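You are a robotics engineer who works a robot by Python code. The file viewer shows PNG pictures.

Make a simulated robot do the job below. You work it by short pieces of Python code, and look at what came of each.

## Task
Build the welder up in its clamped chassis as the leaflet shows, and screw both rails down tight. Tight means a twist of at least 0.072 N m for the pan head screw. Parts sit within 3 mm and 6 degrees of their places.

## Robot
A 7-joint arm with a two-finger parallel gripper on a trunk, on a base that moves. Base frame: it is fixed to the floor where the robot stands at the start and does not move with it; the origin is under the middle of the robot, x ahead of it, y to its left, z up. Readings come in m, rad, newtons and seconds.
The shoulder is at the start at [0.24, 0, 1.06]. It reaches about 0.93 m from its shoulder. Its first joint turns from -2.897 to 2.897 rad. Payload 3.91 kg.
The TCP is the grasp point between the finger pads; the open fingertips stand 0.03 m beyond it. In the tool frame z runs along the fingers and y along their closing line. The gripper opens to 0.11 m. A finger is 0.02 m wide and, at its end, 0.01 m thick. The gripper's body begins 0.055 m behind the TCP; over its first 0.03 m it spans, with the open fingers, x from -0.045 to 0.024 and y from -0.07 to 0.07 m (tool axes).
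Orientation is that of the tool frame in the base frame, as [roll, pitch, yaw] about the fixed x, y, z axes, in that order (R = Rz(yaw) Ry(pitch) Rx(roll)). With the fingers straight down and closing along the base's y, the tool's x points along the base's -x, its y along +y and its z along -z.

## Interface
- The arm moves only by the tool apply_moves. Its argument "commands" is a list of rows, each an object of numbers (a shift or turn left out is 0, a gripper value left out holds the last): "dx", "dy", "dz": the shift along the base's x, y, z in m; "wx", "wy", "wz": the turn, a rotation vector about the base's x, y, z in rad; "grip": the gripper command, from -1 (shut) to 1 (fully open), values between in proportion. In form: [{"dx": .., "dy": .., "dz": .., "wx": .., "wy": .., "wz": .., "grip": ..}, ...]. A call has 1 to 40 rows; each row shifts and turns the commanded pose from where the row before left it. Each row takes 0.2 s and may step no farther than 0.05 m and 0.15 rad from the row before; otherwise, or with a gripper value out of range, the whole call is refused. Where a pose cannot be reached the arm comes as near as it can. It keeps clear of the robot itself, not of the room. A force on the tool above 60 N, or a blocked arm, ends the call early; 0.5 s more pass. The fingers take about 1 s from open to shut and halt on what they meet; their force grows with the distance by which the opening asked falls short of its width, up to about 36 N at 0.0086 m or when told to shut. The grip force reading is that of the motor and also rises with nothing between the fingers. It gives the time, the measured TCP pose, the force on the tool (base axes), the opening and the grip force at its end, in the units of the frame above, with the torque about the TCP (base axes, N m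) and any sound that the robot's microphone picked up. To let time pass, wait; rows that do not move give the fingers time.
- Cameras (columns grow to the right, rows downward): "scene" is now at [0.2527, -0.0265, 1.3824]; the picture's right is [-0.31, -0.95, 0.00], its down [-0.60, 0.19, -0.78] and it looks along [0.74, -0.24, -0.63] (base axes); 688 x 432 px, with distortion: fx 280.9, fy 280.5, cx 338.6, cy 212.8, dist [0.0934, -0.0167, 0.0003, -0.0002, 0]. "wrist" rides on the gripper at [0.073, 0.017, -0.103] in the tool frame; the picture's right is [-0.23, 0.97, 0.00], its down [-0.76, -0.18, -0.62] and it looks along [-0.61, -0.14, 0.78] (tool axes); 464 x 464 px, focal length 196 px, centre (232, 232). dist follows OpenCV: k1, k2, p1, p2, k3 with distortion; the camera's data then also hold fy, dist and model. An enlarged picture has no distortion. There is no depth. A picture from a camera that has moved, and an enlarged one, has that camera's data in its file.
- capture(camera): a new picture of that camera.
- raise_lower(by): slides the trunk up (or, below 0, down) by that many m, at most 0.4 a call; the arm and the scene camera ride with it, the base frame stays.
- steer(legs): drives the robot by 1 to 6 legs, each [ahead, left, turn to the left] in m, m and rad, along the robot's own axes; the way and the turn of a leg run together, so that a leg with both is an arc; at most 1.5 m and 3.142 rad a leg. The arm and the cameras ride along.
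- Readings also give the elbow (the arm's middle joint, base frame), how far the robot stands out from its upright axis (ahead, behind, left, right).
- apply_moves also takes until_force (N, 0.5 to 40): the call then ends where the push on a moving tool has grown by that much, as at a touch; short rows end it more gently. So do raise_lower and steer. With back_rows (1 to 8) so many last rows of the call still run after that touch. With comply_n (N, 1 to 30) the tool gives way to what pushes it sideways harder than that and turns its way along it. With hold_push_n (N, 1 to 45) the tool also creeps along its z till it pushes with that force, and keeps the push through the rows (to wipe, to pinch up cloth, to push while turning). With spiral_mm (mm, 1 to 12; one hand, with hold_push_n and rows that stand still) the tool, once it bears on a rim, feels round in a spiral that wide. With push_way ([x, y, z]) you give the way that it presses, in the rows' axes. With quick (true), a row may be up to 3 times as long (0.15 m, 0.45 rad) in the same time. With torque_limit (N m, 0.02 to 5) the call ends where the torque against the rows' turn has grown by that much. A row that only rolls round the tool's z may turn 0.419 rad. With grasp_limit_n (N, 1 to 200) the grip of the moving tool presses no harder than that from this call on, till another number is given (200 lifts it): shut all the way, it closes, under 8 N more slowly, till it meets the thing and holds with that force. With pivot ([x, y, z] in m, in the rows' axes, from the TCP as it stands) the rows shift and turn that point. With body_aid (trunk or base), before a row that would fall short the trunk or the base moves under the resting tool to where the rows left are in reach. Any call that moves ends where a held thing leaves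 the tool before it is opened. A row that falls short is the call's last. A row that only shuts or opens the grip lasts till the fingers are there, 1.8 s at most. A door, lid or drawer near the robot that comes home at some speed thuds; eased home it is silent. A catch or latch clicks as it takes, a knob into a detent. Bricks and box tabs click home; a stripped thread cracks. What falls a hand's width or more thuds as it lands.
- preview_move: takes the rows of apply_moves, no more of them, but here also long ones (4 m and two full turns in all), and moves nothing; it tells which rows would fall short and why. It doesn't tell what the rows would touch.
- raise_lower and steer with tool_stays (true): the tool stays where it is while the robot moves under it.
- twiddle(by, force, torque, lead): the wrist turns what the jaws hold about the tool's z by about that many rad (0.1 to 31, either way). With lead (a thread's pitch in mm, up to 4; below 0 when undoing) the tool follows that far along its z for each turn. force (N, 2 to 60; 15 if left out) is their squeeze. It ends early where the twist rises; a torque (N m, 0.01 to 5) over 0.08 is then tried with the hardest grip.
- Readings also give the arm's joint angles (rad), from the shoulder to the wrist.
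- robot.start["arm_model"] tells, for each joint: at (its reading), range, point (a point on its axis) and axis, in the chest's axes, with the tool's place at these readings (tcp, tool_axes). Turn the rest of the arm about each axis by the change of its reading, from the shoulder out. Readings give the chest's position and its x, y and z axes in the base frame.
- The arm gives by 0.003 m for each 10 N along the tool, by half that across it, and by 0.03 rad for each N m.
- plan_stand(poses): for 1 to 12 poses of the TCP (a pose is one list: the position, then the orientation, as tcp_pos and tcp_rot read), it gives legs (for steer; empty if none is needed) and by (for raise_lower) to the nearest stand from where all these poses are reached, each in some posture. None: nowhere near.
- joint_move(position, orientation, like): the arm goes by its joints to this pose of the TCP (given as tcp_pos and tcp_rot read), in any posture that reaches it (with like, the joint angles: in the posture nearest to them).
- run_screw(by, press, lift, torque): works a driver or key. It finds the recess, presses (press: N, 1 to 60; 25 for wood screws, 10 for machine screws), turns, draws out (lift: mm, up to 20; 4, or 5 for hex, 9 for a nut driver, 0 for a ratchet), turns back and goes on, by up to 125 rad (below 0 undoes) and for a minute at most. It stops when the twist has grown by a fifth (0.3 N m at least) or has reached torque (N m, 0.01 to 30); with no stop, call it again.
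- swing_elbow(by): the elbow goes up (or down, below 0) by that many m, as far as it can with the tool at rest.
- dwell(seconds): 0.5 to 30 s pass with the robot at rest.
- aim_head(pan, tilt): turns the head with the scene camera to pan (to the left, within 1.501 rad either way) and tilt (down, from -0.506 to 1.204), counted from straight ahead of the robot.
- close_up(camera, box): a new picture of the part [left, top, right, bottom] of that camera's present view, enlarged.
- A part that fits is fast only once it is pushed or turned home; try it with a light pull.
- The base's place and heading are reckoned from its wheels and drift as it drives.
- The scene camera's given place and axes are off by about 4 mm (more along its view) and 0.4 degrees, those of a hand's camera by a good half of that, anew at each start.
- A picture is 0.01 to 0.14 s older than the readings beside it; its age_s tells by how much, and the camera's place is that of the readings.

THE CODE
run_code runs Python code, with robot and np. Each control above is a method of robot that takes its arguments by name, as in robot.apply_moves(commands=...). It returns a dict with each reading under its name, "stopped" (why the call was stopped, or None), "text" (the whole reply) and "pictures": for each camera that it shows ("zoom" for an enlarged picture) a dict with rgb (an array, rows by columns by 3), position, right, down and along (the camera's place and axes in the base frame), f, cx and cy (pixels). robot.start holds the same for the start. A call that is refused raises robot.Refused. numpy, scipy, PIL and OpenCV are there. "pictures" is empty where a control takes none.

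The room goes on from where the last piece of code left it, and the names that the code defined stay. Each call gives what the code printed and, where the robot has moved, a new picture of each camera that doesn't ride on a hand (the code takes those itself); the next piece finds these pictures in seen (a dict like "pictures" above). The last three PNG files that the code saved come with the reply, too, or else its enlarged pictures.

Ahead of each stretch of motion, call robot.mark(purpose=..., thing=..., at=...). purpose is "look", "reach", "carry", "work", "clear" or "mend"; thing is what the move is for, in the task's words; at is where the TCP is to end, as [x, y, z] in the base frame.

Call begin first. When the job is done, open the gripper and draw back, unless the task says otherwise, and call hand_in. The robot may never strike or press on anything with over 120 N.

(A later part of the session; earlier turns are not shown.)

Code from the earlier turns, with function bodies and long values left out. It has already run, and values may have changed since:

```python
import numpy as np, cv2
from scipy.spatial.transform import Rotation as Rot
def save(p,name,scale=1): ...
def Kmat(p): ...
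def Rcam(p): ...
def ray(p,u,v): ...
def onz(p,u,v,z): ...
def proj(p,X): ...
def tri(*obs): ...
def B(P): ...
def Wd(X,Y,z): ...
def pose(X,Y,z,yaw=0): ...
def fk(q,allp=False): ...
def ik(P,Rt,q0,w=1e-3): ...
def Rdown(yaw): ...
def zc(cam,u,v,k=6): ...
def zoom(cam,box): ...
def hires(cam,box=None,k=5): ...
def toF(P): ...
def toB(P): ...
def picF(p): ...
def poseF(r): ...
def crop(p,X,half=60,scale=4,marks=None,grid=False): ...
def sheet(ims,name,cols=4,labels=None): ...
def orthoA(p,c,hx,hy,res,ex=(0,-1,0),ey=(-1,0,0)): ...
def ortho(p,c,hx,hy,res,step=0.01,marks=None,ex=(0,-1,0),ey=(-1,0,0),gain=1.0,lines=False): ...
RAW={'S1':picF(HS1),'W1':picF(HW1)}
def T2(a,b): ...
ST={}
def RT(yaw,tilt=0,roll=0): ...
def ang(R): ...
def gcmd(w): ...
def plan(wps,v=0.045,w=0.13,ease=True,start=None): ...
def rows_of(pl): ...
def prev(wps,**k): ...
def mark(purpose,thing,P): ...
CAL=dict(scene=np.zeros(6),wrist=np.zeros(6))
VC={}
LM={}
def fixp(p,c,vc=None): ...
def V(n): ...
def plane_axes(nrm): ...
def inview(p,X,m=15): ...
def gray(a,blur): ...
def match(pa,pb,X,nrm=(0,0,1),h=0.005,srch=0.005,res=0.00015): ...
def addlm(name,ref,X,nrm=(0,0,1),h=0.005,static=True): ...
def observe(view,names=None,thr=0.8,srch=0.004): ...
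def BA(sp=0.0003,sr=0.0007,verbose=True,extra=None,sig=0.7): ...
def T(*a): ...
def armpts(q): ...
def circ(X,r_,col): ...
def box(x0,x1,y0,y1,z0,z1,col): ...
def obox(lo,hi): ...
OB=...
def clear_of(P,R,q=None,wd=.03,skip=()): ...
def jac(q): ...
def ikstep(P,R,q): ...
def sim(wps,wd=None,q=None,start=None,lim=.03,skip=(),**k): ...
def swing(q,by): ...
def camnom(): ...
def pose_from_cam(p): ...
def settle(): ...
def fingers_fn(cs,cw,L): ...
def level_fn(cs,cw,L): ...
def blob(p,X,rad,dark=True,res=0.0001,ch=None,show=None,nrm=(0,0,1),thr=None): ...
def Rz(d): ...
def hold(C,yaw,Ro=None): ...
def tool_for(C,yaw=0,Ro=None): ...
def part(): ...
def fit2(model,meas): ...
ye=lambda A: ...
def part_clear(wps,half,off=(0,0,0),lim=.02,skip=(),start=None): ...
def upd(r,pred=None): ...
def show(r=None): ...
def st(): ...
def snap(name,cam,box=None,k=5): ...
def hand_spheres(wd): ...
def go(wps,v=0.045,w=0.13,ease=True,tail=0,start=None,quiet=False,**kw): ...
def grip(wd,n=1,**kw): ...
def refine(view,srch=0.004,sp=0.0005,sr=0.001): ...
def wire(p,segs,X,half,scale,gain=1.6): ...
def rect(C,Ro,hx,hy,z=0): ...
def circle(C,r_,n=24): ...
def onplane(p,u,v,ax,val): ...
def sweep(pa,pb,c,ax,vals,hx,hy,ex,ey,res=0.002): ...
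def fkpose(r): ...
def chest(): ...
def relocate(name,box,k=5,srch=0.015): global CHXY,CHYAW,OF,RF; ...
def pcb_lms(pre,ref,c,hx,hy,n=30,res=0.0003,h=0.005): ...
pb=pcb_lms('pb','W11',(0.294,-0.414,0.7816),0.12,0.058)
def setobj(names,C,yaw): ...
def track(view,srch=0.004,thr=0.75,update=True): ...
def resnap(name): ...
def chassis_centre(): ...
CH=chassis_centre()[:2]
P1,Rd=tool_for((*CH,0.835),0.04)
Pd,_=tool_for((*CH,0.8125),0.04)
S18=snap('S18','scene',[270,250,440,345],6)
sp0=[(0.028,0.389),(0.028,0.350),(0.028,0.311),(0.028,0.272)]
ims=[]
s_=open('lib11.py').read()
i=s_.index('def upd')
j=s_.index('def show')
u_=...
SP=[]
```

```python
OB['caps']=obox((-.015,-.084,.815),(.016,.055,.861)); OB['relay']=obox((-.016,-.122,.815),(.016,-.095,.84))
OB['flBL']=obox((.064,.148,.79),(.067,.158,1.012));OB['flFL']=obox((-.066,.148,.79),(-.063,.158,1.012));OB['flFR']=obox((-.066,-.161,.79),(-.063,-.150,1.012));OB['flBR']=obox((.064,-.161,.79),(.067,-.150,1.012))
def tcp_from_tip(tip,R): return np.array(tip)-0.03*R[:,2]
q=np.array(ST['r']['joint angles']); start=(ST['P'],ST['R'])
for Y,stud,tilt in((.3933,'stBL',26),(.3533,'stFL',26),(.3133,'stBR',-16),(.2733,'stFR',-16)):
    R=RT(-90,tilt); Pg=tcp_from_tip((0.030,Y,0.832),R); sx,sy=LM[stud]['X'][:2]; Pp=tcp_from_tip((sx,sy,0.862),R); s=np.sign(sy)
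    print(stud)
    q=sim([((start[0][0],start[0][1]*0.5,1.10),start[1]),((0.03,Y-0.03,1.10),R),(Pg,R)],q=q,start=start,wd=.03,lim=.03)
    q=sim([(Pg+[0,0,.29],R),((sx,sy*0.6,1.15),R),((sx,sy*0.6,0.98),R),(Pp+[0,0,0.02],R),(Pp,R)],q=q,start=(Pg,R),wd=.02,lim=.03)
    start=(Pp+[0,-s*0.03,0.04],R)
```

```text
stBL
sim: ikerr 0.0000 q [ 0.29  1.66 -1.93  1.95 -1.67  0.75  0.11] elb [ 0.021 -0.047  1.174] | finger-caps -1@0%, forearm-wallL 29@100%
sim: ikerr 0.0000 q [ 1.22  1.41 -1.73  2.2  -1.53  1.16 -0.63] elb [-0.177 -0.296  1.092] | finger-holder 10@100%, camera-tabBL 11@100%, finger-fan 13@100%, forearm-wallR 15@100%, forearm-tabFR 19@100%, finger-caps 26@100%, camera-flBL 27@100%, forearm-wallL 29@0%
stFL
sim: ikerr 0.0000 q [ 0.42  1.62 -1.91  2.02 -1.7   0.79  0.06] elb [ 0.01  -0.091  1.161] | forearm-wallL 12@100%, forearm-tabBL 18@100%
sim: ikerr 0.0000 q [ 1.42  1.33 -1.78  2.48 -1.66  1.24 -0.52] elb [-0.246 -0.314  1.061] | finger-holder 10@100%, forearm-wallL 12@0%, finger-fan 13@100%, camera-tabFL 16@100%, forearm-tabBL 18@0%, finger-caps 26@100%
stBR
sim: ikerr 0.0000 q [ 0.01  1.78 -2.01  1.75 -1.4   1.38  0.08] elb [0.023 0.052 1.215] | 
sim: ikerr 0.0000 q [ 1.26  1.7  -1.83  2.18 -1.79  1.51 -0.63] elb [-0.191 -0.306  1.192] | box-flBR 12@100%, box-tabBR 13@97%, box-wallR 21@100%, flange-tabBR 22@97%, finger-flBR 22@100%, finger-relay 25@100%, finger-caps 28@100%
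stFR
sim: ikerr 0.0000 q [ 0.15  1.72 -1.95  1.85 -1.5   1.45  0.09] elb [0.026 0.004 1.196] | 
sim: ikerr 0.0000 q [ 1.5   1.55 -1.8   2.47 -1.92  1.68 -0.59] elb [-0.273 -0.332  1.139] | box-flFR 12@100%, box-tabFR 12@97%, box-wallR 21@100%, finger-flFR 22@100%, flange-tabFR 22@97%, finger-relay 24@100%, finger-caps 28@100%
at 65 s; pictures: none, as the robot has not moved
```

```python
for ypick,by in((-135,0),(-135,0.05),(-150,0.05)):
  q=np.array(ST['r']['joint angles']); start=(ST['P'],ST['R']); print('---',ypick,by)
  if by: q=swing(q,by)
  for Y,stud,tilt,yaw in((.3933,'stBL',25,-93),(.3533,'stFL',25,-93)):
    R=RT(ypick,tilt); Rp=RT(yaw,tilt); Pg=tcp_from_tip((0.030,Y,0.834),R); sx,sy=LM[stud]['X'][:2]; Pp=tcp_from_tip((sx,sy,0.864),Rp); s=np.sign(sy)
    q=sim([((start[0][0],start[0][1]*0.5,1.10),start[1]),((0.0,Y-0.03,1.10),R),(Pg,R)],q=q,start=start,wd=.03,lim=.04,skip=('caps',))
    q=sim([(Pg+[0,0,.29],R),((sx,sy*0.6,1.15),Rp),((sx,sy*0.6,0.98),Rp),(Pp+[0,0,0.02],Rp),(Pp,Rp)],q=q,start=(Pg,R),wd=.02,lim=.03)
    start=(Pp+[0,-s*0.03,0.04],Rp)
```

```text
--- -135 0
sim: ikerr 0.0000 q [ 0.11  1.83 -2.05  2.06 -2.06  0.89  1.39] elb [0.021 0.018 1.231] | camera-fan 35@0%, finger-wallL 39@46%
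sim: ikerr 0.0000 q [ 1.23  1.32 -1.68  2.22 -1.61  1.26 -0.55] elb [-0.183 -0.292  1.062] | forearm-wallR -1@100%, forearm-tabFR 3@100%, finger-holder 9@100%, camera-tabBL 10@100%, finger-fan 12@100%, forearm-flFR 14@100%, elbow-wallR 21@100%, elbow-tabFR 25@100%, camera-flBL 26@100%, finger-caps 28@100%
sim: ikerr 0.0000 q [ 0.27  1.75 -1.99  2.15 -2.12  0.96  1.32] elb [ 0.02  -0.037  1.205] | forearm-wallR 39@0%, finger-holder 39@0%, forearm-wallL 39@100%
sim: ikerr 0.0000 q [ 1.45  1.18 -1.74  2.5  -1.74  1.4  -0.47] elb [-0.257 -0.299  1.012] | finger-holder 11@100%, finger-fan 14@100%, camera-tabFL 15@100%, finger-caps 27@100%
--- -135 0.05
sim: ikerr 0.0000 q [ 0.11  1.83 -2.05  2.06 -2.06  0.88  1.39] elb [0.021 0.018 1.233] | camera-fan 35@0%, finger-wallL 39@46%
sim: ikerr 0.0000 q [ 1.23  1.32 -1.68  2.22 -1.61  1.26 -0.55] elb [-0.183 -0.292  1.063] | forearm-wallR -0@100%, forearm-tabFR 4@100%, finger-holder 9@100%, camera-tabBL 10@100%, finger-fan 12@100%, forearm-flFR 15@100%, elbow-wallR 21@100%, elbow-tabFR 25@100%, camera-flBL 26@100%, finger-caps 28@100%
sim: ikerr 0.0000 q [ 0.27  1.75 -1.99  2.15 -2.12  0.96  1.32] elb [ 0.02  -0.037  1.205] | finger-holder 39@0%, forearm-wallR 39@0%, forearm-wallL 39@100%
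sim: ikerr 0.0000 q [ 1.45  1.18 -1.74  2.5  -1.74  1.39 -0.47] elb [-0.257 -0.3    1.013] | finger-holder 11@100%, finger-fan 14@100%, camera-tabFL 15@100%, finger-caps 27@100%
--- -150 0.05
sim: ikerr 0.0000 q [ 0.04  1.83 -2.05  2.04 -2.05  1.02  1.68] elb [0.02  0.042 1.231] | camera-fan 35@0%, finger-wallL 39@46%
sim: ikerr 0.0000 q [ 1.24  1.24 -1.64  2.22 -1.65  1.34 -0.56] elb [-0.188 -0.285  1.037] | forearm-wallR -14@100%, forearm-tabFR -10@100%, forearm-flFR -0@100%, finger-holder 9@100%, camera-tabBL 10@100%, finger-fan 12@100%, elbow-wallR 12@100%, elbow-tabFR 16@100%, elbow-flFR 19@100%, camera-flBL 26@100%, finger-caps 28@100%
sim: ikerr 0.0000 q [ 0.2   1.73 -1.98  2.14 -2.14  1.11  1.61] elb [ 0.024 -0.015  1.199] | forearm-wallR 24@0%, forearm-tabFR 29@0%, forearm-flFR 38@0%, finger-holder 39@0%
sim: ikerr 0.0000 q [ 1.47  1.06 -1.7   2.5  -1.78  1.52 -0.49] elb [-0.266 -0.281  0.973] | finger-holder 11@100%, finger-fan 14@100%, camera-tabFL 15@100%, finger-caps 27@100%
at 65 s; pictures: none, as the robot has not moved
```

```python
for dy,ypick in((0.10,-125),(0.14,-125),(0.14,-110)):
  ST['simshift']=np.array([0,dy,0]); print('---',dy,ypick)
  q=np.array(ST['r']['joint angles']); start=(ST['P']+[0,dy,0.22],ST['R']); q,_=ikstep(*start,q)
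  for Y,stud,tilt,yaw,yp in((.3933,'stBL',25,-93,ypick),(.3533,'stFL',25,-93,ypick),(.3133,'stBR',-16,-90,-90),(.2733,'stFR',-16,-90,-90)):
    R=RT(yp,tilt); Rp=RT(yaw,tilt); Pg=tcp_from_tip((0.030,Y,0.834),R); sx,sy=LM[stud]['X'][:2]; Pp=tcp_from_tip((sx,sy,0.864),Rp); s=np.sign(sy)
    q=sim([((start[0][0],start[0][1]*0.5,1.10),start[1]),((0.0,Y-0.03,1.10),R),(Pg,R)],q=q,start=start,wd=.03,lim=.04,skip=('caps','fan','holder'))
    q=sim([(Pg+[0,0,.29],R),((sx,sy*0.6,1.15),Rp),((sx,sy*0.6,0.98),Rp),(Pp+[0,0,0.02],Rp),(Pp,Rp)],q=q,start=(Pg,R),wd=.02,lim=.04,skip=('caps','fan','holder','relay'))
    start=(Pp+[0,-s*0.03,0.04],Rp)
  R=RT(-90,0); q=sim([((-0.05,-0.1,1.1),R),((-0.055,-0.368,1.1),R),((-0.055,-0.368,0.825),R)],q=q,start=start,wd=.03,lim=.04)
ST['simshift']=0
```

```text
--- 0.1 -125
sim: ikerr 0.0000 q [ 0.44  1.84 -2.06  2.25 -2.11  0.77  1.1 ] elb [-0.001  0.005  1.236] | finger-wallL 40@24%
sim: ikerr 0.0000 q [ 1.45  1.32 -1.66  2.15 -1.51  1.34 -0.84] elb [-0.254 -0.216  1.061] | camera-tabBL 10@100%, forearm-tabFR 19@100%, forearm-wallR 22@100%, camera-flBL 26@100%, forearm-flFR 30@100%, camera-wallL 32@100%, elbow-wallR 40@100%
sim: ikerr 0.0000 q [ 0.63  1.73 -1.99  2.31 -2.12  0.86  0.93] elb [-0.023 -0.058  1.196] | forearm-wallL 30@100%
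sim: ikerr 0.0000 q [ 1.73  1.14 -1.68  2.42 -1.62  1.52 -0.81] elb [-0.348 -0.203  1.002] | camera-tabFL 15@100%, forearm-wallL 30@0%, camera-wallL 32@100%, camera-flFL 38@100%
sim: ikerr 0.0000 q [ 0.31  1.75 -1.95  1.98 -1.53  1.43  0.06] elb [0.017 0.047 1.206] | 
sim: ikerr 0.0000 q [ 1.48  1.57 -1.75  2.08 -1.89  1.58 -0.94] elb [-0.263 -0.23   1.148] | box-tabBR 11@97%, box-flBR 12@100%, box-wallR 21@100%, finger-flBR 22@100%, flange-tabBR 22@97%, finger-wallR 32@100%, body-tabBR 32@97%, body-flBR 32@100%, flange-flBR 35@100%
sim: ikerr 0.0000 q [ 0.45  1.68 -1.9   2.06 -1.62  1.51  0.03] elb [ 0.005 -0.001  1.183] | box-tabBR 31@0%
sim: ikerr 0.0000 q [ 1.75  1.46 -1.73  2.35 -1.99  1.7  -0.97] elb [-0.361 -0.233  1.108] | box-tabFR 11@97%, box-flFR 12@100%, box-wallR 21@100%, finger-flFR 22@100%, flange-tabFR 22@97%, finger-wallR 31@100%, body-tabFR 32@97%, body-flFR 32@100%, flange-flFR 34@100%
sim: ikerr 0.0000 q [ 1.82  1.24 -1.53  1.48 -1.9   1.58 -1.92] elb [-0.382 -0.215  1.039] | finger-bench 15@100%, box-tabFR 24@2%, finger-tabFR 31@17%, box-flFR 39@2%
--- 0.14 -125
sim: ikerr 0.0000 q [ 0.57  1.83 -2.05  2.31 -2.13  0.76  1.02] elb [-0.019  0.001  1.232] | finger-wallL 39@0%
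sim: ikerr 0.0000 q [ 1.51  1.32 -1.64  2.1  -1.47  1.38 -0.95] elb [-0.276 -0.181  1.062] | camera-tabBL 10@100%, camera-flBL 26@100%, camera-wallL 32@100%, forearm-tabFR 33@100%
sim: ikerr 0.0000 q [ 0.76  1.72 -1.99  2.35 -2.11  0.84  0.84] elb [-0.05  -0.058  1.194] | forearm-wallL 29@100%, forearm-tabFL 37@100%
sim: ikerr 0.0000 q [ 1.8   1.14 -1.66  2.36 -1.58  1.56 -0.94] elb [-0.371 -0.161  1.002] | camera-tabFL 15@100%, forearm-wallL 29@0%, camera-wallL 32@100%, forearm-tabFL 37@0%, camera-flFL 38@100%
sim: ikerr 0.0000 q [ 0.42  1.76 -1.95  2.06 -1.57  1.43  0.03] elb [0.006 0.049 1.208] | 
sim: ikerr 0.0000 q [ 1.53  1.55 -1.73  2.02 -1.9   1.57 -1.06] elb [-0.282 -0.193  1.143] | box-tabBR 11@97%, box-flBR 12@100%, box-wallR 21@100%, finger-flBR 22@100%, flange-tabBR 22@97%, finger-wallR 32@100%, body-tabBR 32@97%, body-flBR 32@100%, flange-flBR 35@100%
sim: ikerr 0.0000 q [ 0.57  1.67 -1.9   2.12 -1.66  1.52 -0.02] elb [-0.012 -0.     1.181] | box-tabBR 31@0%
sim: ikerr 0.0000 q [ 1.81  1.43 -1.7   2.27 -2.01  1.69 -1.11] elb [-0.382 -0.19   1.101] | box-tabFR 11@97%, box-flFR 12@100%, box-wallR 21@100%, finger-flFR 22@100%, flange-tabFR 22@97%, finger-wallR 31@100%, body-tabFR 32@97%, body-flFR 32@100%, flange-flFR 34@100%
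sim: ikerr 0.0000 q [ 1.77  1.27 -1.51  1.31 -1.88  1.55 -2.03] elb [-0.363 -0.18   1.049] | finger-bench 15@100%, box-tabFR 24@2%, finger-tabFR 31@17%, box-flFR 39@2%
--- 0.14 -110
sim: ikerr 0.0000 q [ 0.65  1.76 -2.    2.26 -1.94  0.72  0.53] elb [-0.028 -0.023  1.208] | finger-wallL 39@0%
sim: ikerr 0.0000 q [ 1.51  1.34 -1.66  2.1  -1.46  1.35 -0.95] elb [-0.275 -0.182  1.07 ] | camera-tabBL 10@100%, camera-flBL 26@100%, camera-wallL 32@100%, forearm-tabFR 35@100%
sim: ikerr 0.0000 q [ 0.81  1.68 -1.96  2.3  -1.92  0.8   0.38] elb [-0.06  -0.072  1.18 ] | forearm-wallL 23@100%, forearm-tabFL 37@100%
sim: ikerr 0.0000 q [ 1.8   1.19 -1.67  2.36 -1.56  1.52 -0.94] elb [-0.371 -0.168  1.016] | camera-tabFL 15@100%, forearm-wallL 23@0%, camera-wallL 32@100%, forearm-tabFL 37@0%, camera-flFL 38@100%
sim: ikerr 0.0000 q [ 0.41  1.79 -1.98  2.06 -1.55  1.39  0.03] elb [0.006 0.054 1.218] | 
sim: ikerr 0.0000 q [ 1.52  1.59 -1.76  2.02 -1.88  1.53 -1.04] elb [-0.28  -0.193  1.155] | box-tabBR 11@97%, box-flBR 12@100%, box-wallR 21@100%, finger-flBR 22@100%, flange-tabBR 22@97%, finger-wallR 32@100%, body-tabBR 32@97%, body-flBR 32@100%, flange-flBR 35@100%
sim: ikerr 0.0000 q [ 0.56  1.71 -1.92  2.12 -1.64  1.48 -0.02] elb [-0.011  0.004  1.193] | box-tabBR 31@0%
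sim: ikerr 0.0000 q [ 1.81  1.43 -1.7   2.27 -2.01  1.69 -1.11] elb [-0.382 -0.19   1.101] | box-tabFR 11@97%, box-flFR 12@100%, box-wallR 21@100%, finger-flFR 22@100%, flange-tabFR 22@97%, finger-wallR 31@100%, body-tabFR 32@97%, body-flFR 32@100%, flange-flFR 34@100%
sim: ikerr 0.0000 q [ 1.77  1.27 -1.51  1.31 -1.88  1.55 -2.03] elb [-0.363 -0.18   1.049] | finger-bench 15@100%, box-tabFR 24@2%, finger-tabFR 31@17%, box-flFR 39@2%
at 65 s; pictures: none, as the robot has not moved
```

```python
P0=ST['P'].copy(); ST['load']=0
mark('clear','capacitor board',P0+[0,0,0.24])
grip(0.042)
w1=[(P0+[0,0,0.08],None,None,0.03),((0.0,0.0,1.115),RT(-100,10),0.028)]
sim(w1,lim=.03,skip=('caps',)); go(w1)
mark('reach','spacer',(0.03,0.38,0.862))
r=robot.steer(legs=[[0.0,0.14,0.0]]); ST['r']=r; print(r['stopped'])
relocate('S20',[150,150,520,380]); save(RAW['S20'],'a.png',0.7)
```

```text
t=65.4 P [  1.  -14.9 869.8] ypr [-89.96   0.14   0.12] F [1.1 0.5 0.1] T [ 0.04  0.01 -0.01] w 41.7 ff 0.1 elb [-0.19  -0.307  1.175] q [ 1.26  1.66 -1.86  2.34 -1.71  1.3  -0.48]
     tcp (0.0 -0.0 -0.1) cam (-0.8 0.0 0.4) fk (0.5 -0.0 0.4) pred (-0.0 -0.1 -0.0) chest z 1.1548
   > mean force: [0.0, 0.43, -1.06]
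sim: ikerr 0.0000 q [ 1.4   1.86 -1.2   2.26 -1.04  1.5  -0.45] elb [-0.242 -0.305  1.269] | 
t=67.4 P [   1.2   -0.4 1116. ] ypr [-99.96   9.92   0.02] F [ 0.4  0.4 -0.5] T [-0.03  0.04  0.01] w 27.9 ff 0.0 elb [-0.24  -0.303  1.272] q [ 1.4   1.86 -1.2   2.26 -1.03  1.5  -0.46]
     tcp (-0.3 0.4 0.4) cam (0.3 -0.4 1.6) fk (1.0 -0.8 -0.0) pred (-1.2 0.4 -1.0) chest z 1.1548
None
relocate 77 shift [-0.73  0.64 -0.08] yaw 0.004 med res 0.06
relocate 78 shift [ 0.    0.01 -0.08] yaw -0.001 med res 0.06
chest [-0.4338  0.17  ] [-0.4353  0.1698  1.1542] yaw 0.23
t=69.0 P [   1.2  143.2 1115.2] ypr [-100.01    9.8     0.02] F [0.3 0.3 1.1] T [-0.03 -0.02 -0.03] w 27.9 ff 0.0 elb [-0.243 -0.16   1.269] q [ 1.4   1.86 -1.2   2.26 -1.03  1.5  -0.46]
     tcp (0.2 0.0 0.0) cam (-0.7 -0.1 0.3) fk (0.6 0.2 -0.5) pred - chest z 1.1542
at 69 s; pictures: scene, a.png
```

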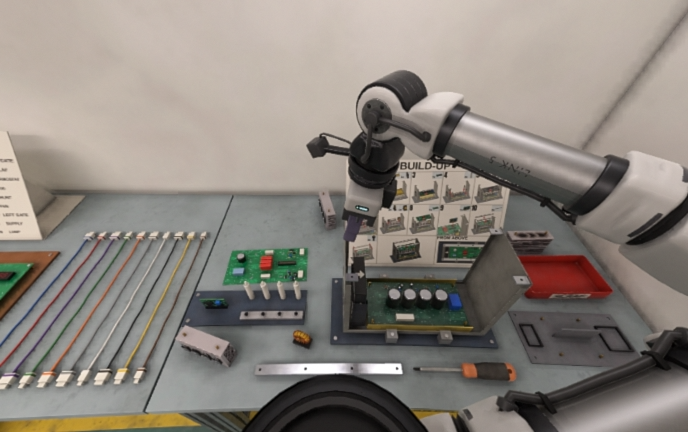

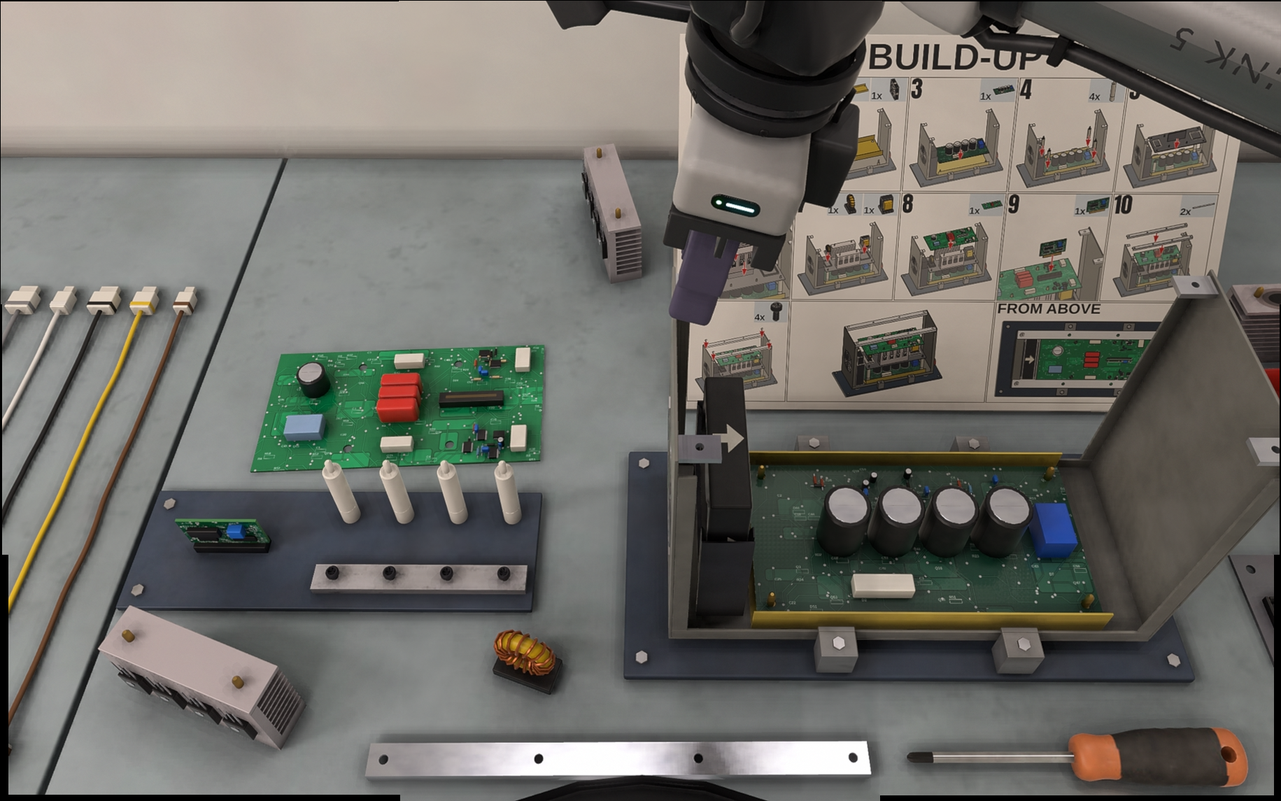

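```python
for n in pb: LM[n]['static']=False
pq=pcb_lms('pq','S20',(0.0,-0.014,0.8153),0.113,0.05,n=25)
for i,X in enumerate(SP):
    SP[i]=np.array([0.0300,X[1],0.863])
R1=RT(-120,25); Pg=tcp_from_tip((SP[0][0],SP[0][1],0.834),R1)
w1=[(Pg+[0,-0.015,0.19],R1,0.03,0.08),(Pg+[0,0,0.04],R1)]
sim(w1+[(Pg,R1)],lim=.04)
mark('reach','spacer',Pg)
go(w1,tail=1)
W15=snap('W15','wrist',[60,0,400,260],5); refine('W15')
segs=[(circle((x,y,z),.006),(255,0,255)) for x,y,_ in SP for z in(.785,.851)]
wire(V('W15'),segs,(SP[0][0],SP[0][1],.85),300,1.6,1).save('a.png')
```

```text
sim: ikerr 0.0000 q [ 0.65  1.74 -1.99  2.3  -2.06  0.8   0.79] elb [-0.03  -0.02   1.201] | 
t=71.4 P [ 22.1 382.2 901.8] ypr [-119.91   25.05   -0.05] F [ 0.5 -0.7  0.3] T [0.   0.03 0.03] w 29.4 ff 0.0 elb [-0.04  -0.037  1.202] q [ 0.71  1.73 -1.86  2.33 -1.95  0.9   0.71]
     tcp (0.4 -0.0 0.3) cam (-0.4 0.7 -0.3) fk (-0.4 -1.4 0.2) pred (1.6 0.0 -0.6) chest z 1.1555
scene [ 2.   -2.59 -2.63 -5.81 -0.71 -1.4 ] +- [0.48 0.63 0.53 0.75 0.61 0.57]
wrist [ 0.59  0.71  3.13  2.06 -3.07 -3.82] +- [0.13 0.26 0.48 0.64 0.67 0.63]
W15 34 med 0.09 >3px: 0 [-0.25 -0.85 -0.35 -0.91  0.04  0.55]
tool now [ 21.8 381.3 901.5] [-119.87   25.     -0.07]
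at 71 s; pictures: scene, a.png
```

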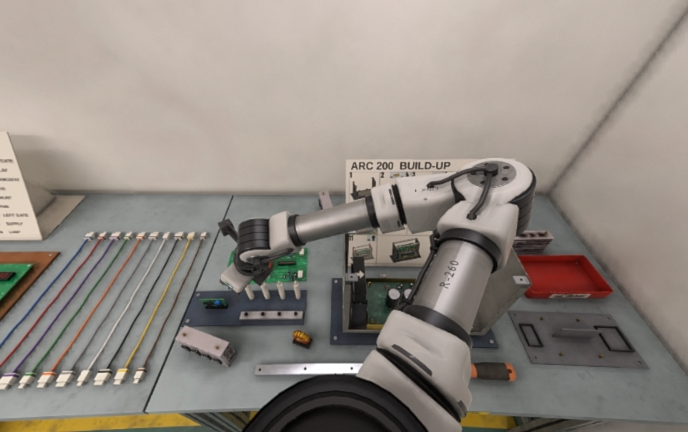

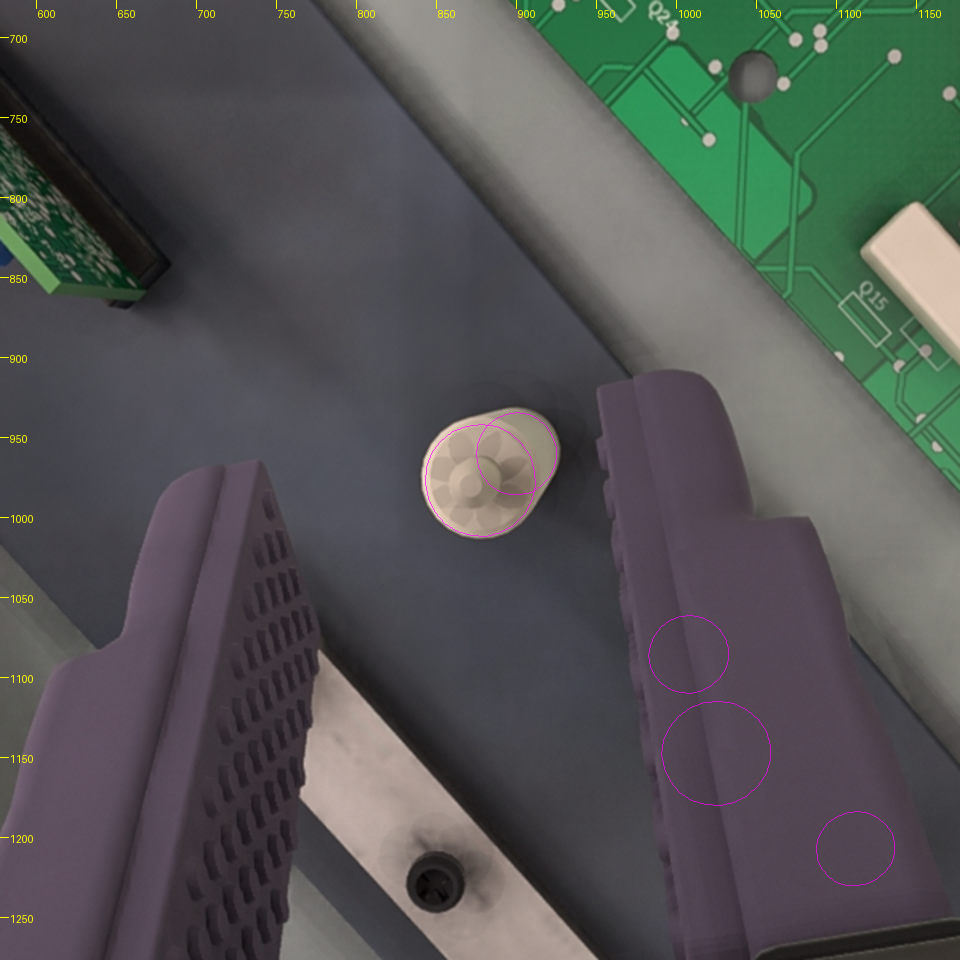

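```python
go([(Pg+[0,0,0.02],R1,0.024,0.005),(Pg,R1)],v=0.015)
grip(0.0,grasp_limit_n=20)
W16=snap('W16','wrist',[60,0,400,260],5); refine('W16')
wire(V('W16'),segs,(SP[0][0],SP[0][1],.85),200,2.4,1).save('a.png')
```

```text
t=72.7 P [ 23.8 382.9 860.7] ypr [-119.82   25.05   -0.05] F [0.9 0.2 0.9] T [0.02 0.02 0.05] w 23.7 ff 0.1 elb [-0.032 -0.034  1.17 ] q [ 0.68  1.65 -1.95  2.29 -2.07  0.89  0.74]
     tcp (0.9 0.7 -0.9) cam (-0.3 -0.2 0.0) fk (0.3 -0.5 0.0) pred (-0.1 -0.7 0.5) chest z 1.1555
t=73.7 P [ 23.8 383.  860.7] ypr [-119.81   25.05   -0.09] F [ 0.3  0.2 -0.4] T [-0.01  0.01  0.  ] w 11.8 ff 19.7 elb [-0.032 -0.034  1.17 ] q [ 0.68  1.65 -1.95  2.29 -2.07  0.89  0.74]
     tcp (1.0 0.7 -0.8) cam (-0.3 -0.2 0.0) fk (0.3 -0.5 0.0) pred (-0.0 -0.1 0.0) chest z 1.1555
   > mean force: [0.0, 0.06, -0.11]
scene [ 2.   -2.63 -2.69 -5.77 -0.72 -1.31] +- [0.47 0.62 0.5  0.74 0.6  0.56]
wrist [ 0.59  0.76  3.08  2.11 -3.08 -3.73] +- [0.13 0.26 0.47 0.62 0.66 0.61]
W16 31 med 0.06 >3px: 0 [-0.13 -0.19 -0.4  -0.24  0.15 -0.35]
tool now [ 23.7 382.8 860.3] [-119.83   25.03   -0.09]
at 74 s; pictures: scene, a.png
```

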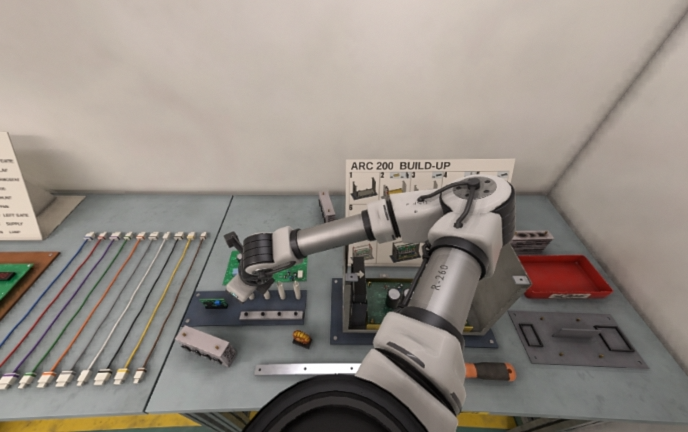

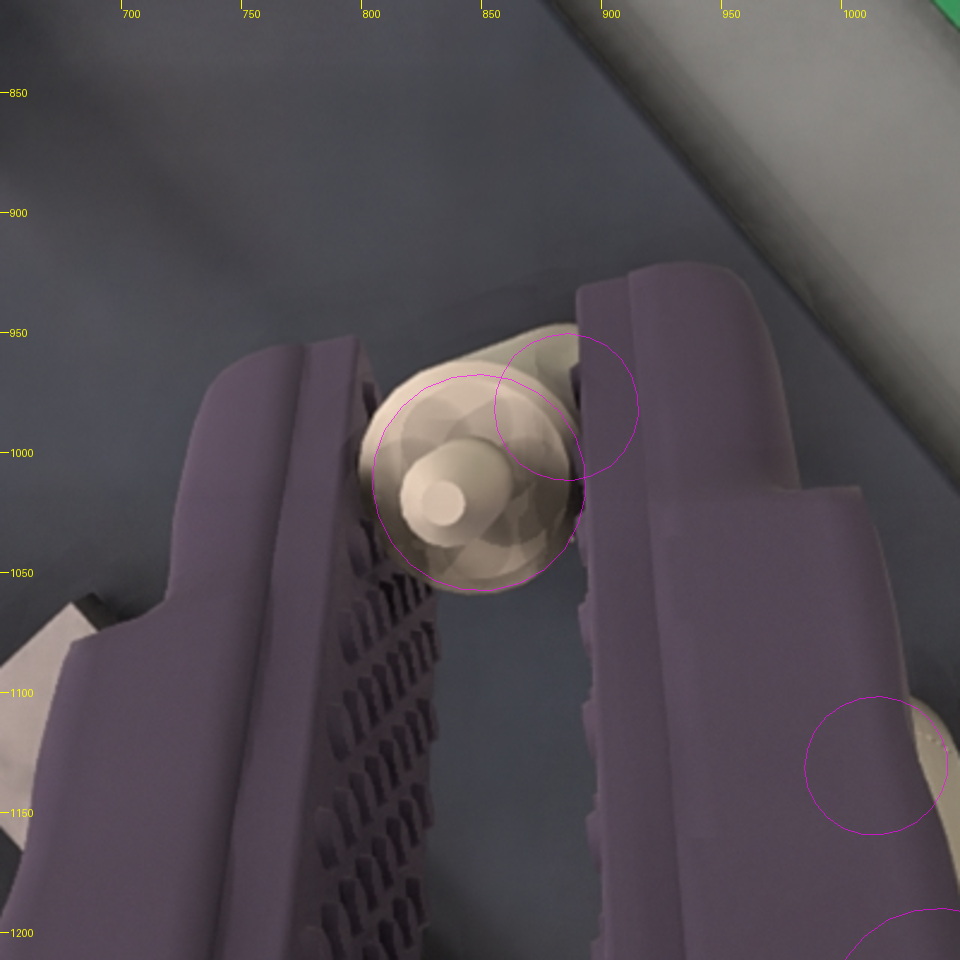

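```python
def hold_round(foot):
    hold(foot,0); c=ST['oC'].copy(); a=ST['oR'][:,2].copy()
    print('in hand: foot',np.round(c*1e3,2),'axis',np.round(a,4)); c[1]=0; a[1]=0; a/=np.linalg.norm(a)
    ST['oC']=c; y=np.array([0,1.,0]); ST['oR']=np.array([np.cross(y,a),y,a]).T
def tool_round(foot,yaw):
    """tool pose that sets the held round part upright with its foot there, the tool at this yaw"""
    a=ST['oR'][:,2]; R=Rdown(np.radians(yaw)); v_=R@a; ax=np.cross(v_,[0,0,1.]); s=np.linalg.norm(ax)
    R=Rot.from_rotvec(ax/max(s,1e-9)*np.arctan2(s,v_[2])).as_matrix()@R; return np.array(foot)-R@ST['oC'],R
hold_round((SP[0][0],SP[0][1],0.785))
def to_stud(stud,yaw):
    s=LM[stud]['X']; Ph,Rh=tool_round((s[0],s[1],0.834),yaw); P0=ST['P'].copy(); back=np.array([0,-0.028*np.sign(s[1]),0])
    wps=[(P0+[0,0,0.04],ST['R'],None,0.0),(P0+[0,0,0.285],ST['R'],None,0.07),(Ph+back+[0,0,0.235],Rh,None,0.05),(Ph+back+[0,0,0.05],Rh,None,0.02),(Ph+[0,0,0.012],Rh,None,0.008),(Ph,Rh)]
    return wps,Ph,Rh
wps,Ph,Rh=to_stud('stBL',-93); print(ang(Rh))
sim(wps+[(Ph-[0,0,0.019],Rh)],lim=.03); part_clear(wps,np.array([.0065,.0065,.039]),(0,0,.039),lim=.02)
```

```text
in hand: foot [-20.83   0.17  73.4 ] axis [ 0.4232  0.0014 -0.9061]
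[-93.      25.0344  -0.    ]
sim: ikerr 0.0000 q [ 1.52  1.22 -1.59  2.09 -1.53  1.48 -0.96] elb [-0.28  -0.166  1.031] | finger-holder 8@97%, camera-tabBL 9@100%, finger-fan 11@97%, camera-flBL 25@100%, finger-caps 30@100%
part: bench 5.0@0%, holder 10.7@99%, fan 13.7@99%
at 74 s; pictures: none, as the robot has not moved
```

```python
mark('carry','spacer',Ph-[0,0,0.019])
go(wps,v=0.04,tail=1); st()
def check_spacer(stud,wn,sn):
    s=LM[stud]['X']; u,v=proj(fixp(picF({**robot.capture(camera='scene')['pictures']['scene'],'cam':'scene'}),CAL['scene']),s)
    snap(sn,'scene',[u-57,v-45,u+57,v+25],6); observe(sn); snap(wn,'wrist',[60,0,400,260],5); refine(wn); st()
    C,Ro=part(); print('foot - stud',np.round((C-s)*1e3,2))
    segs=[(circle(C,.0065),(255,0,255)),(circle(C+Ro[:,2]*.066,.0065),(255,0,255)),(circle(s,.0012),(0,255,255)),(circle(s-[0,0,.015],.0023),(0,255,255))]
    sheet([wire(V(sn),segs,s+[0,0,.015],80,5,1.5),wire(V(wn),segs,s+[0,0,.01],160,2.5,1.5)],'a.png',2)
check_spacer('stBL','W17','S21')
```

```text
t=78.9 P [ 46.7  77.7 909.3] ypr [-93.29  25.3    0.02] F [0.5 0.1 0.2] T [ 0.01 -0.05 -0.03] w 11.7 ff 19.3 elb [-0.277 -0.164  1.035] q [ 1.51  1.22 -1.54  2.09 -1.5   1.51 -0.94]
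     tcp (-0.2 -0.7 -0.0) cam (-0.7 0.1 -0.2) fk (0.5 -0.7 0.8) pred (0.2 0.6 0.0) chest z 1.1563
     part [ 47.43  90.25 834.05] rot [  0.2    0.22 -93.28]
scene [ 1.96 -2.62 -2.67 -5.76 -0.69 -1.29] +- [0.46 0.61 0.5  0.73 0.59 0.55]
wrist [ 0.67  0.75  3.04  2.08 -3.07 -3.75] +- [0.13 0.25 0.46 0.62 0.65 0.6 ]
W17 9 med 0.07 >3px: 0 [ 0.52 -0.14  0.51 -0.08 -0.3   0.32]
tool now [ 47.3  77.6 909.8] [-93.27  25.29  -0.  ]
     part [ 47.97  90.11 834.56] rot [  0.21   0.2  -93.27]
foot - stud [ 0.42 -0.4   4.57]
at 79 s; pictures: scene, a.png
```

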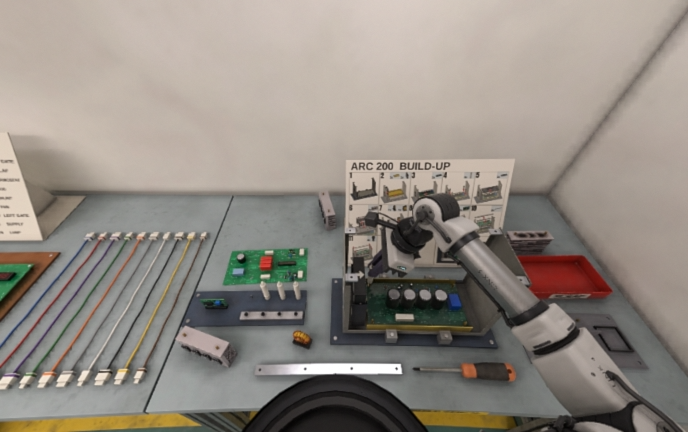

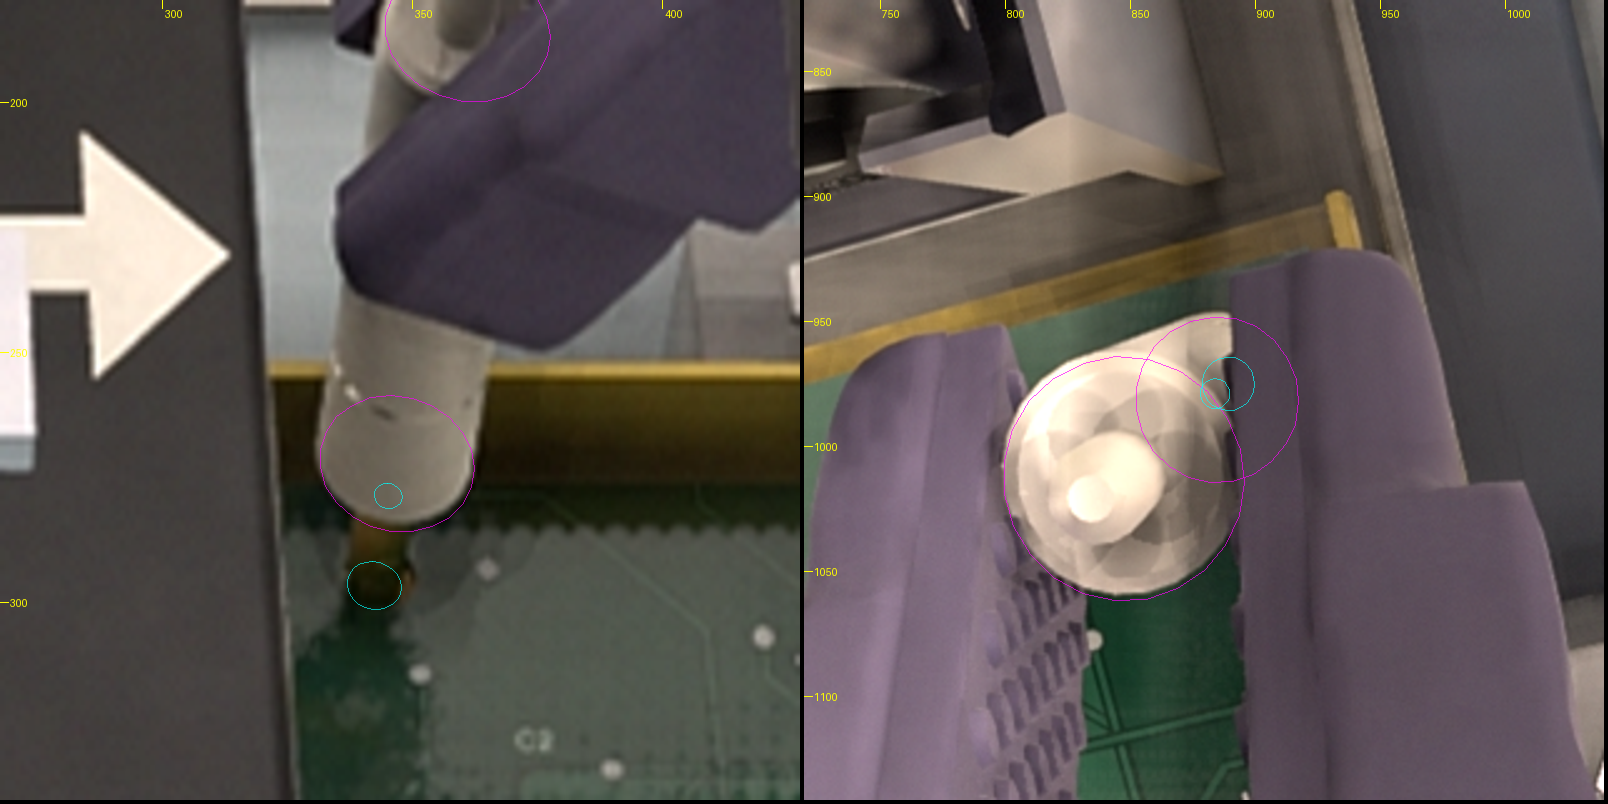

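```python
def insert_spacer(stud,yaw,f=8):
    s=LM[stud]['X']; P1,Rh=tool_round((s[0],s[1],0.8325),yaw); P2,_=tool_round((s[0],s[1],0.811),yaw)
    r=go([(P1,Rh,None,0.001),(P2,Rh)],v=0.0025,until_force=f); st(); return r
r=insert_spacer('stBL',-93.2)
```

```text
t=82.0 P [ 46.8  78.4 890.3] ypr [-93.26  24.85   0.19] F [-3.1 -0.3 -0.6] T [0.06 0.07 0.03] w 11.7 ff 19.0 elb [-0.278 -0.164  1.027] q [ 1.52  1.21 -1.58  2.08 -1.54  1.49 -0.96]
     tcp (0.1 -0.6 0.5) cam (-0.0 0.0 -0.1) fk (0.4 -0.5 0.3) pred - chest z 1.1563
   > heard: snap
   > stopped in row 12: the force on the tool changed by as much as was asked; the commanded pose now lies on the row's line, as far along as the tool got
     part [ 47.22  90.35 814.94] rot [ -0.28  -0.   -93.18]
at 82 s; pictures: scene
```

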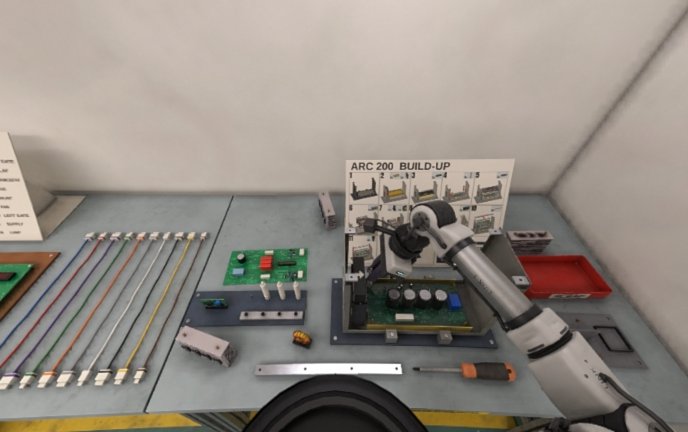

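```python
def pulltest(thing,f=3,d=0.003):
    mark('work',thing,ST['P']+[0,0,0.001]); z0=ST['P'][2]
    r=go([(ST['P']+[0,0,d],None)],v=0.001,ease=False,until_force=f); print('   pull: rose %.2f mm'%((ST['P'][2]-z0)*1e3)); return r
r=pulltest('spacer')
```

```text
t=83.2 P [ 46.7  78.3 890.8] ypr [-93.25  24.84   0.08] F [-1.4  0.2 -0.2] T [0.07 0.05 0.02] w 11.7 ff 18.7 elb [-0.282 -0.166  1.032] q [ 1.52  1.21 -1.58  2.09 -1.54  1.49 -0.95]
     tcp (0.0 -0.4 0.0) cam (-0.1 0.2 -0.5) fk (0.8 -0.6 0.4) pred - chest z 1.1563
   > stopped in row 3: the force on the tool changed by as much as was asked; the commanded pose now lies on the row's line, as far along as the tool got
   pull: rose 0.50 mm
at 83 s; pictures: scene
```

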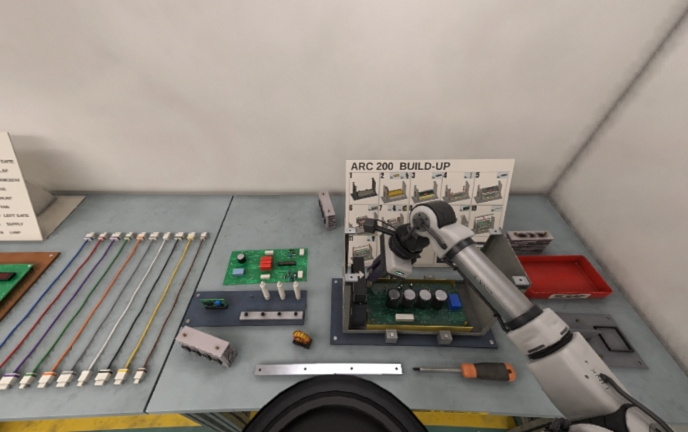

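```python
def to_spacer(i,R):
    Pg=tcp_from_tip((SP[i][0],SP[i][1],0.834),R); P0=ST['P'].copy(); back=np.array([0,-0.03*np.sign(P0[1]),0])
    return [(P0+back*.4+[0,0,0.04],ST['R'],0.028,0.02),(P0+back+[0,0,0.225],ST['R'],None,0.05),(Pg+[0,0.0,0.25],R,None,0.07),(Pg+[0,0,0.04],R)],Pg
w1,Pg=to_spacer(1,R1)
q=sim(w1+[(Pg,R1)],wd=.028,lim=.04)
q=sim(w1+[(Pg,R1)],wd=.028,lim=.04,q=swing(ST['r']['joint angles'],0.1))
```

```text
sim: ikerr 0.0000 q [ 0.85  1.55 -1.91  2.34 -2.06  0.96  0.57] elb [-0.071 -0.079  1.137] | finger-holder 8@0%, camera-tabBL 9@0%, forearm-wallL 10@100%, finger-fan 11@0%, forearm-tabFL 19@100%, camera-flBL 25@0%, finger-caps 26@0%, camera-wallL 31@0%, forearm-tabFR 31@0%, body-fan 33@0%, forearm-flFL 38@100%
sim: ikerr 0.0000 q [ 0.7   1.88 -2.09  2.34 -2.08  0.64  0.81] elb [-0.047 -0.031  1.25 ] | finger-holder 8@0%, camera-tabBL 9@0%, finger-fan 11@0%, camera-flBL 25@0%, finger-caps 26@0%, camera-wallL 31@0%, body-fan 33@0%
at 83 s; pictures: none, as the robot has not moved
```

```python
mark('clear','spacer',w1[1][0]); grip(0.028)
sim(w1,lim=.04,skip=('holder','fan','caps'))
mark('reach','spacer',Pg); go(w1)
upd(robot.swing_elbow(by=0.08)); ST['cmd']=None; show()
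W18=snap('W18','wrist',[60,0,400,260],5); refine('W18')
sim([(Pg,R1)],lim=.05)
wire(V('W18'),segs,(SP[1][0],SP[1][1],.85),200,2.4,1).save('a.png')
```

```text
t=84.0 P [ 47.2  78.2 890.7] ypr [-93.14  24.9   -0.03] F [0.2 0.2 0.4] T [-0.02 -0.01  0.  ] w 27.9 ff 0.1 elb [-0.278 -0.163  1.028] q [ 1.52  1.21 -1.58  2.08 -1.54  1.49 -0.96]
     tcp (1.2 0.0 0.0) cam (-0.9 -0.0 -0.0) fk (1.1 -1.2 0.1) pred (-0.5 0.1 0.1) chest z 1.1563
   > mean force: [-1.06, 0.47, -0.19]
sim: ikerr 0.0000 q [ 0.87  1.61 -1.81  2.37 -1.95  0.99  0.56] elb [-0.074 -0.082  1.162] | camera-tabBL 9@0%, camera-flBL 25@0%, forearm-tabFR 31@0%, camera-wallL 31@0%
t=88.1 P [ 23.5 341.1 901.4] ypr [-120.06   24.69    0.04] F [-0.2 -0.5  0.3] T [-0.03  0.03 -0.02] w 27.9 ff 0.1 elb [-0.075 -0.082  1.161] q [ 0.87  1.6  -1.81  2.37 -1.94  1.    0.55]
     tcp (0.5 -0.7 0.3) cam (-0.8 -0.8 0.0) fk (0.6 -0.1 0.2) pred (0.1 1.2 -0.2) chest z 1.1567
t=89.0 P [ 23.6 340.7 902. ] ypr [-120.08   24.71    0.08] F [-0.   0.4  0.2] T [0.01 0.03 0.02] w 27.9 ff 0.1 elb [-0.069 -0.061  1.234] q [ 0.81  1.83 -1.91  2.37 -1.9   0.78  0.65]
     tcp (0.3 -0.1 0.0) cam (0.0 0.0 -0.4) fk (0.4 -0.3 0.2) pred - chest z 1.1555
scene [ 1.96 -2.68 -2.58 -5.72 -0.66 -1.29] +- [0.45 0.61 0.49 0.72 0.58 0.55]
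wrist [ 0.79  0.74  3.05  2.05 -3.06 -3.75] +- [0.12 0.25 0.45 0.61 0.64 0.59]
W18 31 med 0.05 >3px: 0 [-0.1   0.05 -0.16 -0.2  -0.04  0.  ]
tool now [ 23.5 340.8 901.8] [-120.08   24.7     0.07]
sim: ikerr 0.0000 q [ 0.78  1.74 -2.    2.34 -2.05  0.78  0.7 ] elb [-0.056 -0.057  1.202] | forearm-wallL 31@100%, forearm-tabFL 40@100%
at 89 s; pictures: scene, a.png
```

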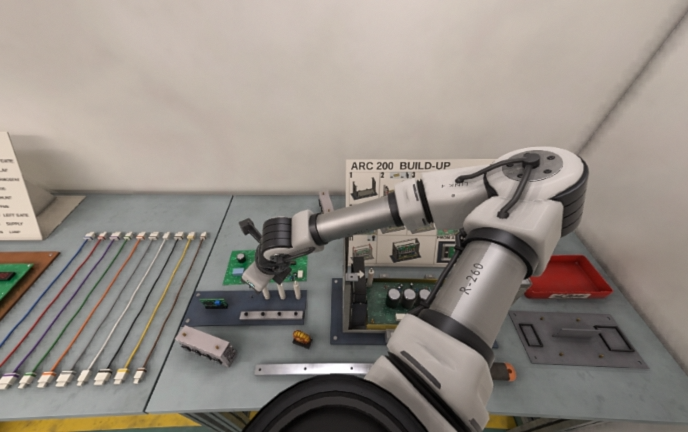

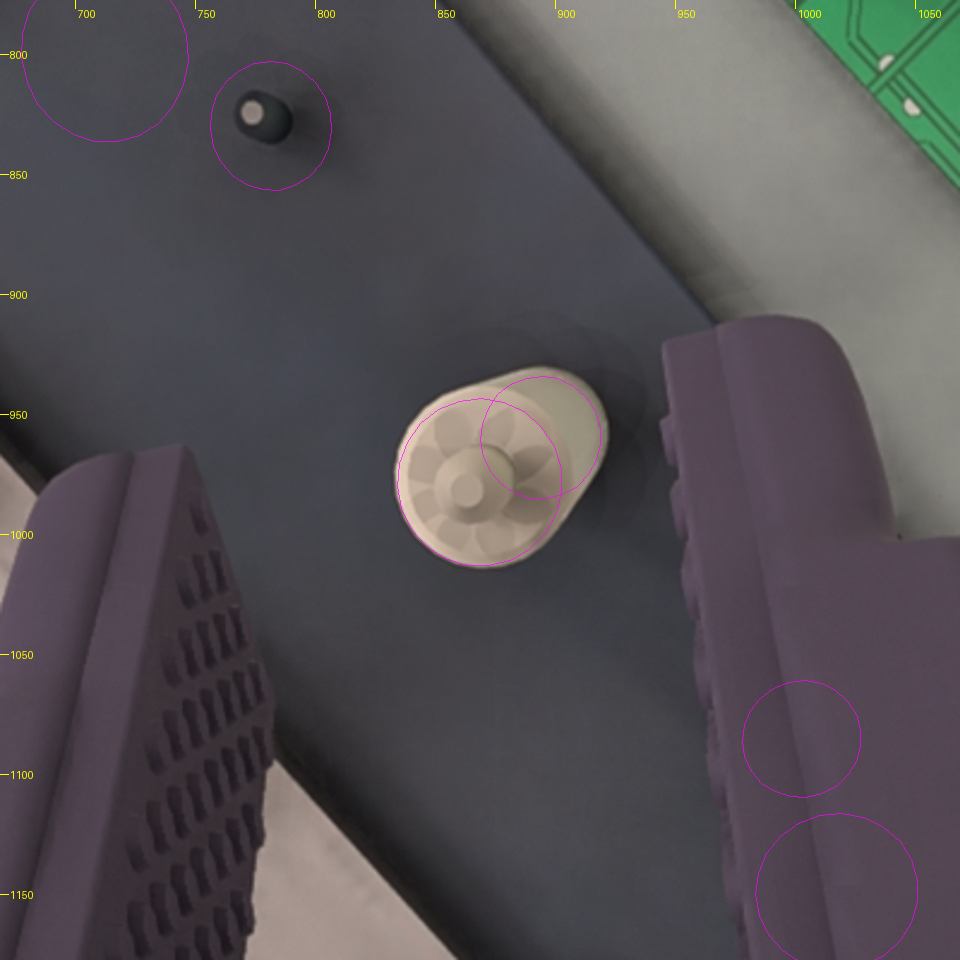

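```python
for i in range(4): SP[i]=SP[i]+[0.0003,0.0004,0]
def pick_spacer(i,R,wn):
    Pg=tcp_from_tip((SP[i][0],SP[i][1],0.834),R)
    go([(Pg+[0,0,0.02],R,0.024,0.005),(Pg,R)],v=0.015); grip(0.0,grasp_limit_n=20)
    snap(wn,'wrist',[60,0,400,260],5); refine(wn); hold_round((SP[i][0],SP[i][1],0.785))
pick_spacer(1,R1,'W19')
wps,Ph,Rh=to_stud('stFL',-93)
sim(wps+[(Ph-[0,0,0.019],Rh)],lim=.03); part_clear(wps,np.array([.0065,.0065,.039]),(0,0,.039),lim=.02)
```

```text
t=90.4 P [ 24.4 342.8 861.1] ypr [-120.21   25.19    0.39] F [ 0.5  0.4 -0.2] T [-0.03  0.02 -0.03] w 24.1 ff 0.0 elb [-0.057 -0.057  1.2  ] q [ 0.78  1.74 -2.    2.33 -2.04  0.78  0.68]
     tcp (0.0 -0.1 -0.0) cam (0.7 1.6 -0.4) fk (0.6 -0.4 0.7) pred (-0.5 -0.1 0.0) chest z 1.1554
t=91.5 P [ 24.6 343.3 861.3] ypr [-120.21   25.19    0.38] F [-1.   0.2 -0.8] T [-0.01 -0.   -0.02] w 12.0 ff 18.8 elb [-0.057 -0.056  1.204] q [ 0.77  1.74 -2.01  2.33 -2.05  0.77  0.69]
     tcp (-0.0 -0.3 0.1) cam (0.6 1.3 -0.3) fk (0.6 -0.1 1.2) pred (-0.2 -0.5 -0.1) chest z 1.1592
   > mean force: [-0.01, -0.13, 0.17]
scene [ 1.99 -2.72 -2.69 -5.75 -0.78 -1.34] +- [0.45 0.61 0.48 0.72 0.58 0.54]
wrist [ 0.78  0.74  2.98  2.1  -2.96 -3.82] +- [0.12 0.24 0.44 0.61 0.64 0.58]
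W19 28 med 0.07 >3px: 0 [ 0.59 -0.43  0.03 -0.58 -0.49 -0.11]
tool now [ 25.2 342.8 861.3] [-120.2    25.18    0.33]
in hand: foot [-21.65  -0.63  74.15] axis [ 0.4254 -0.0052 -0.905 ]
sim: ikerr 0.0000 q [ 1.8   1.22 -1.7   2.35 -1.55  1.47 -0.96] elb [-0.373 -0.168  1.032] | finger-holder 9@97%, finger-fan 12@97%, camera-tabFL 15@100%, finger-caps 30@100%
part: bench 5.0@0%, holder 10.8@99%, fan 13.9@99%
at 92 s; pictures: scene, 687_zoom.png, 688_zoom.png, 689_zoom.png
```

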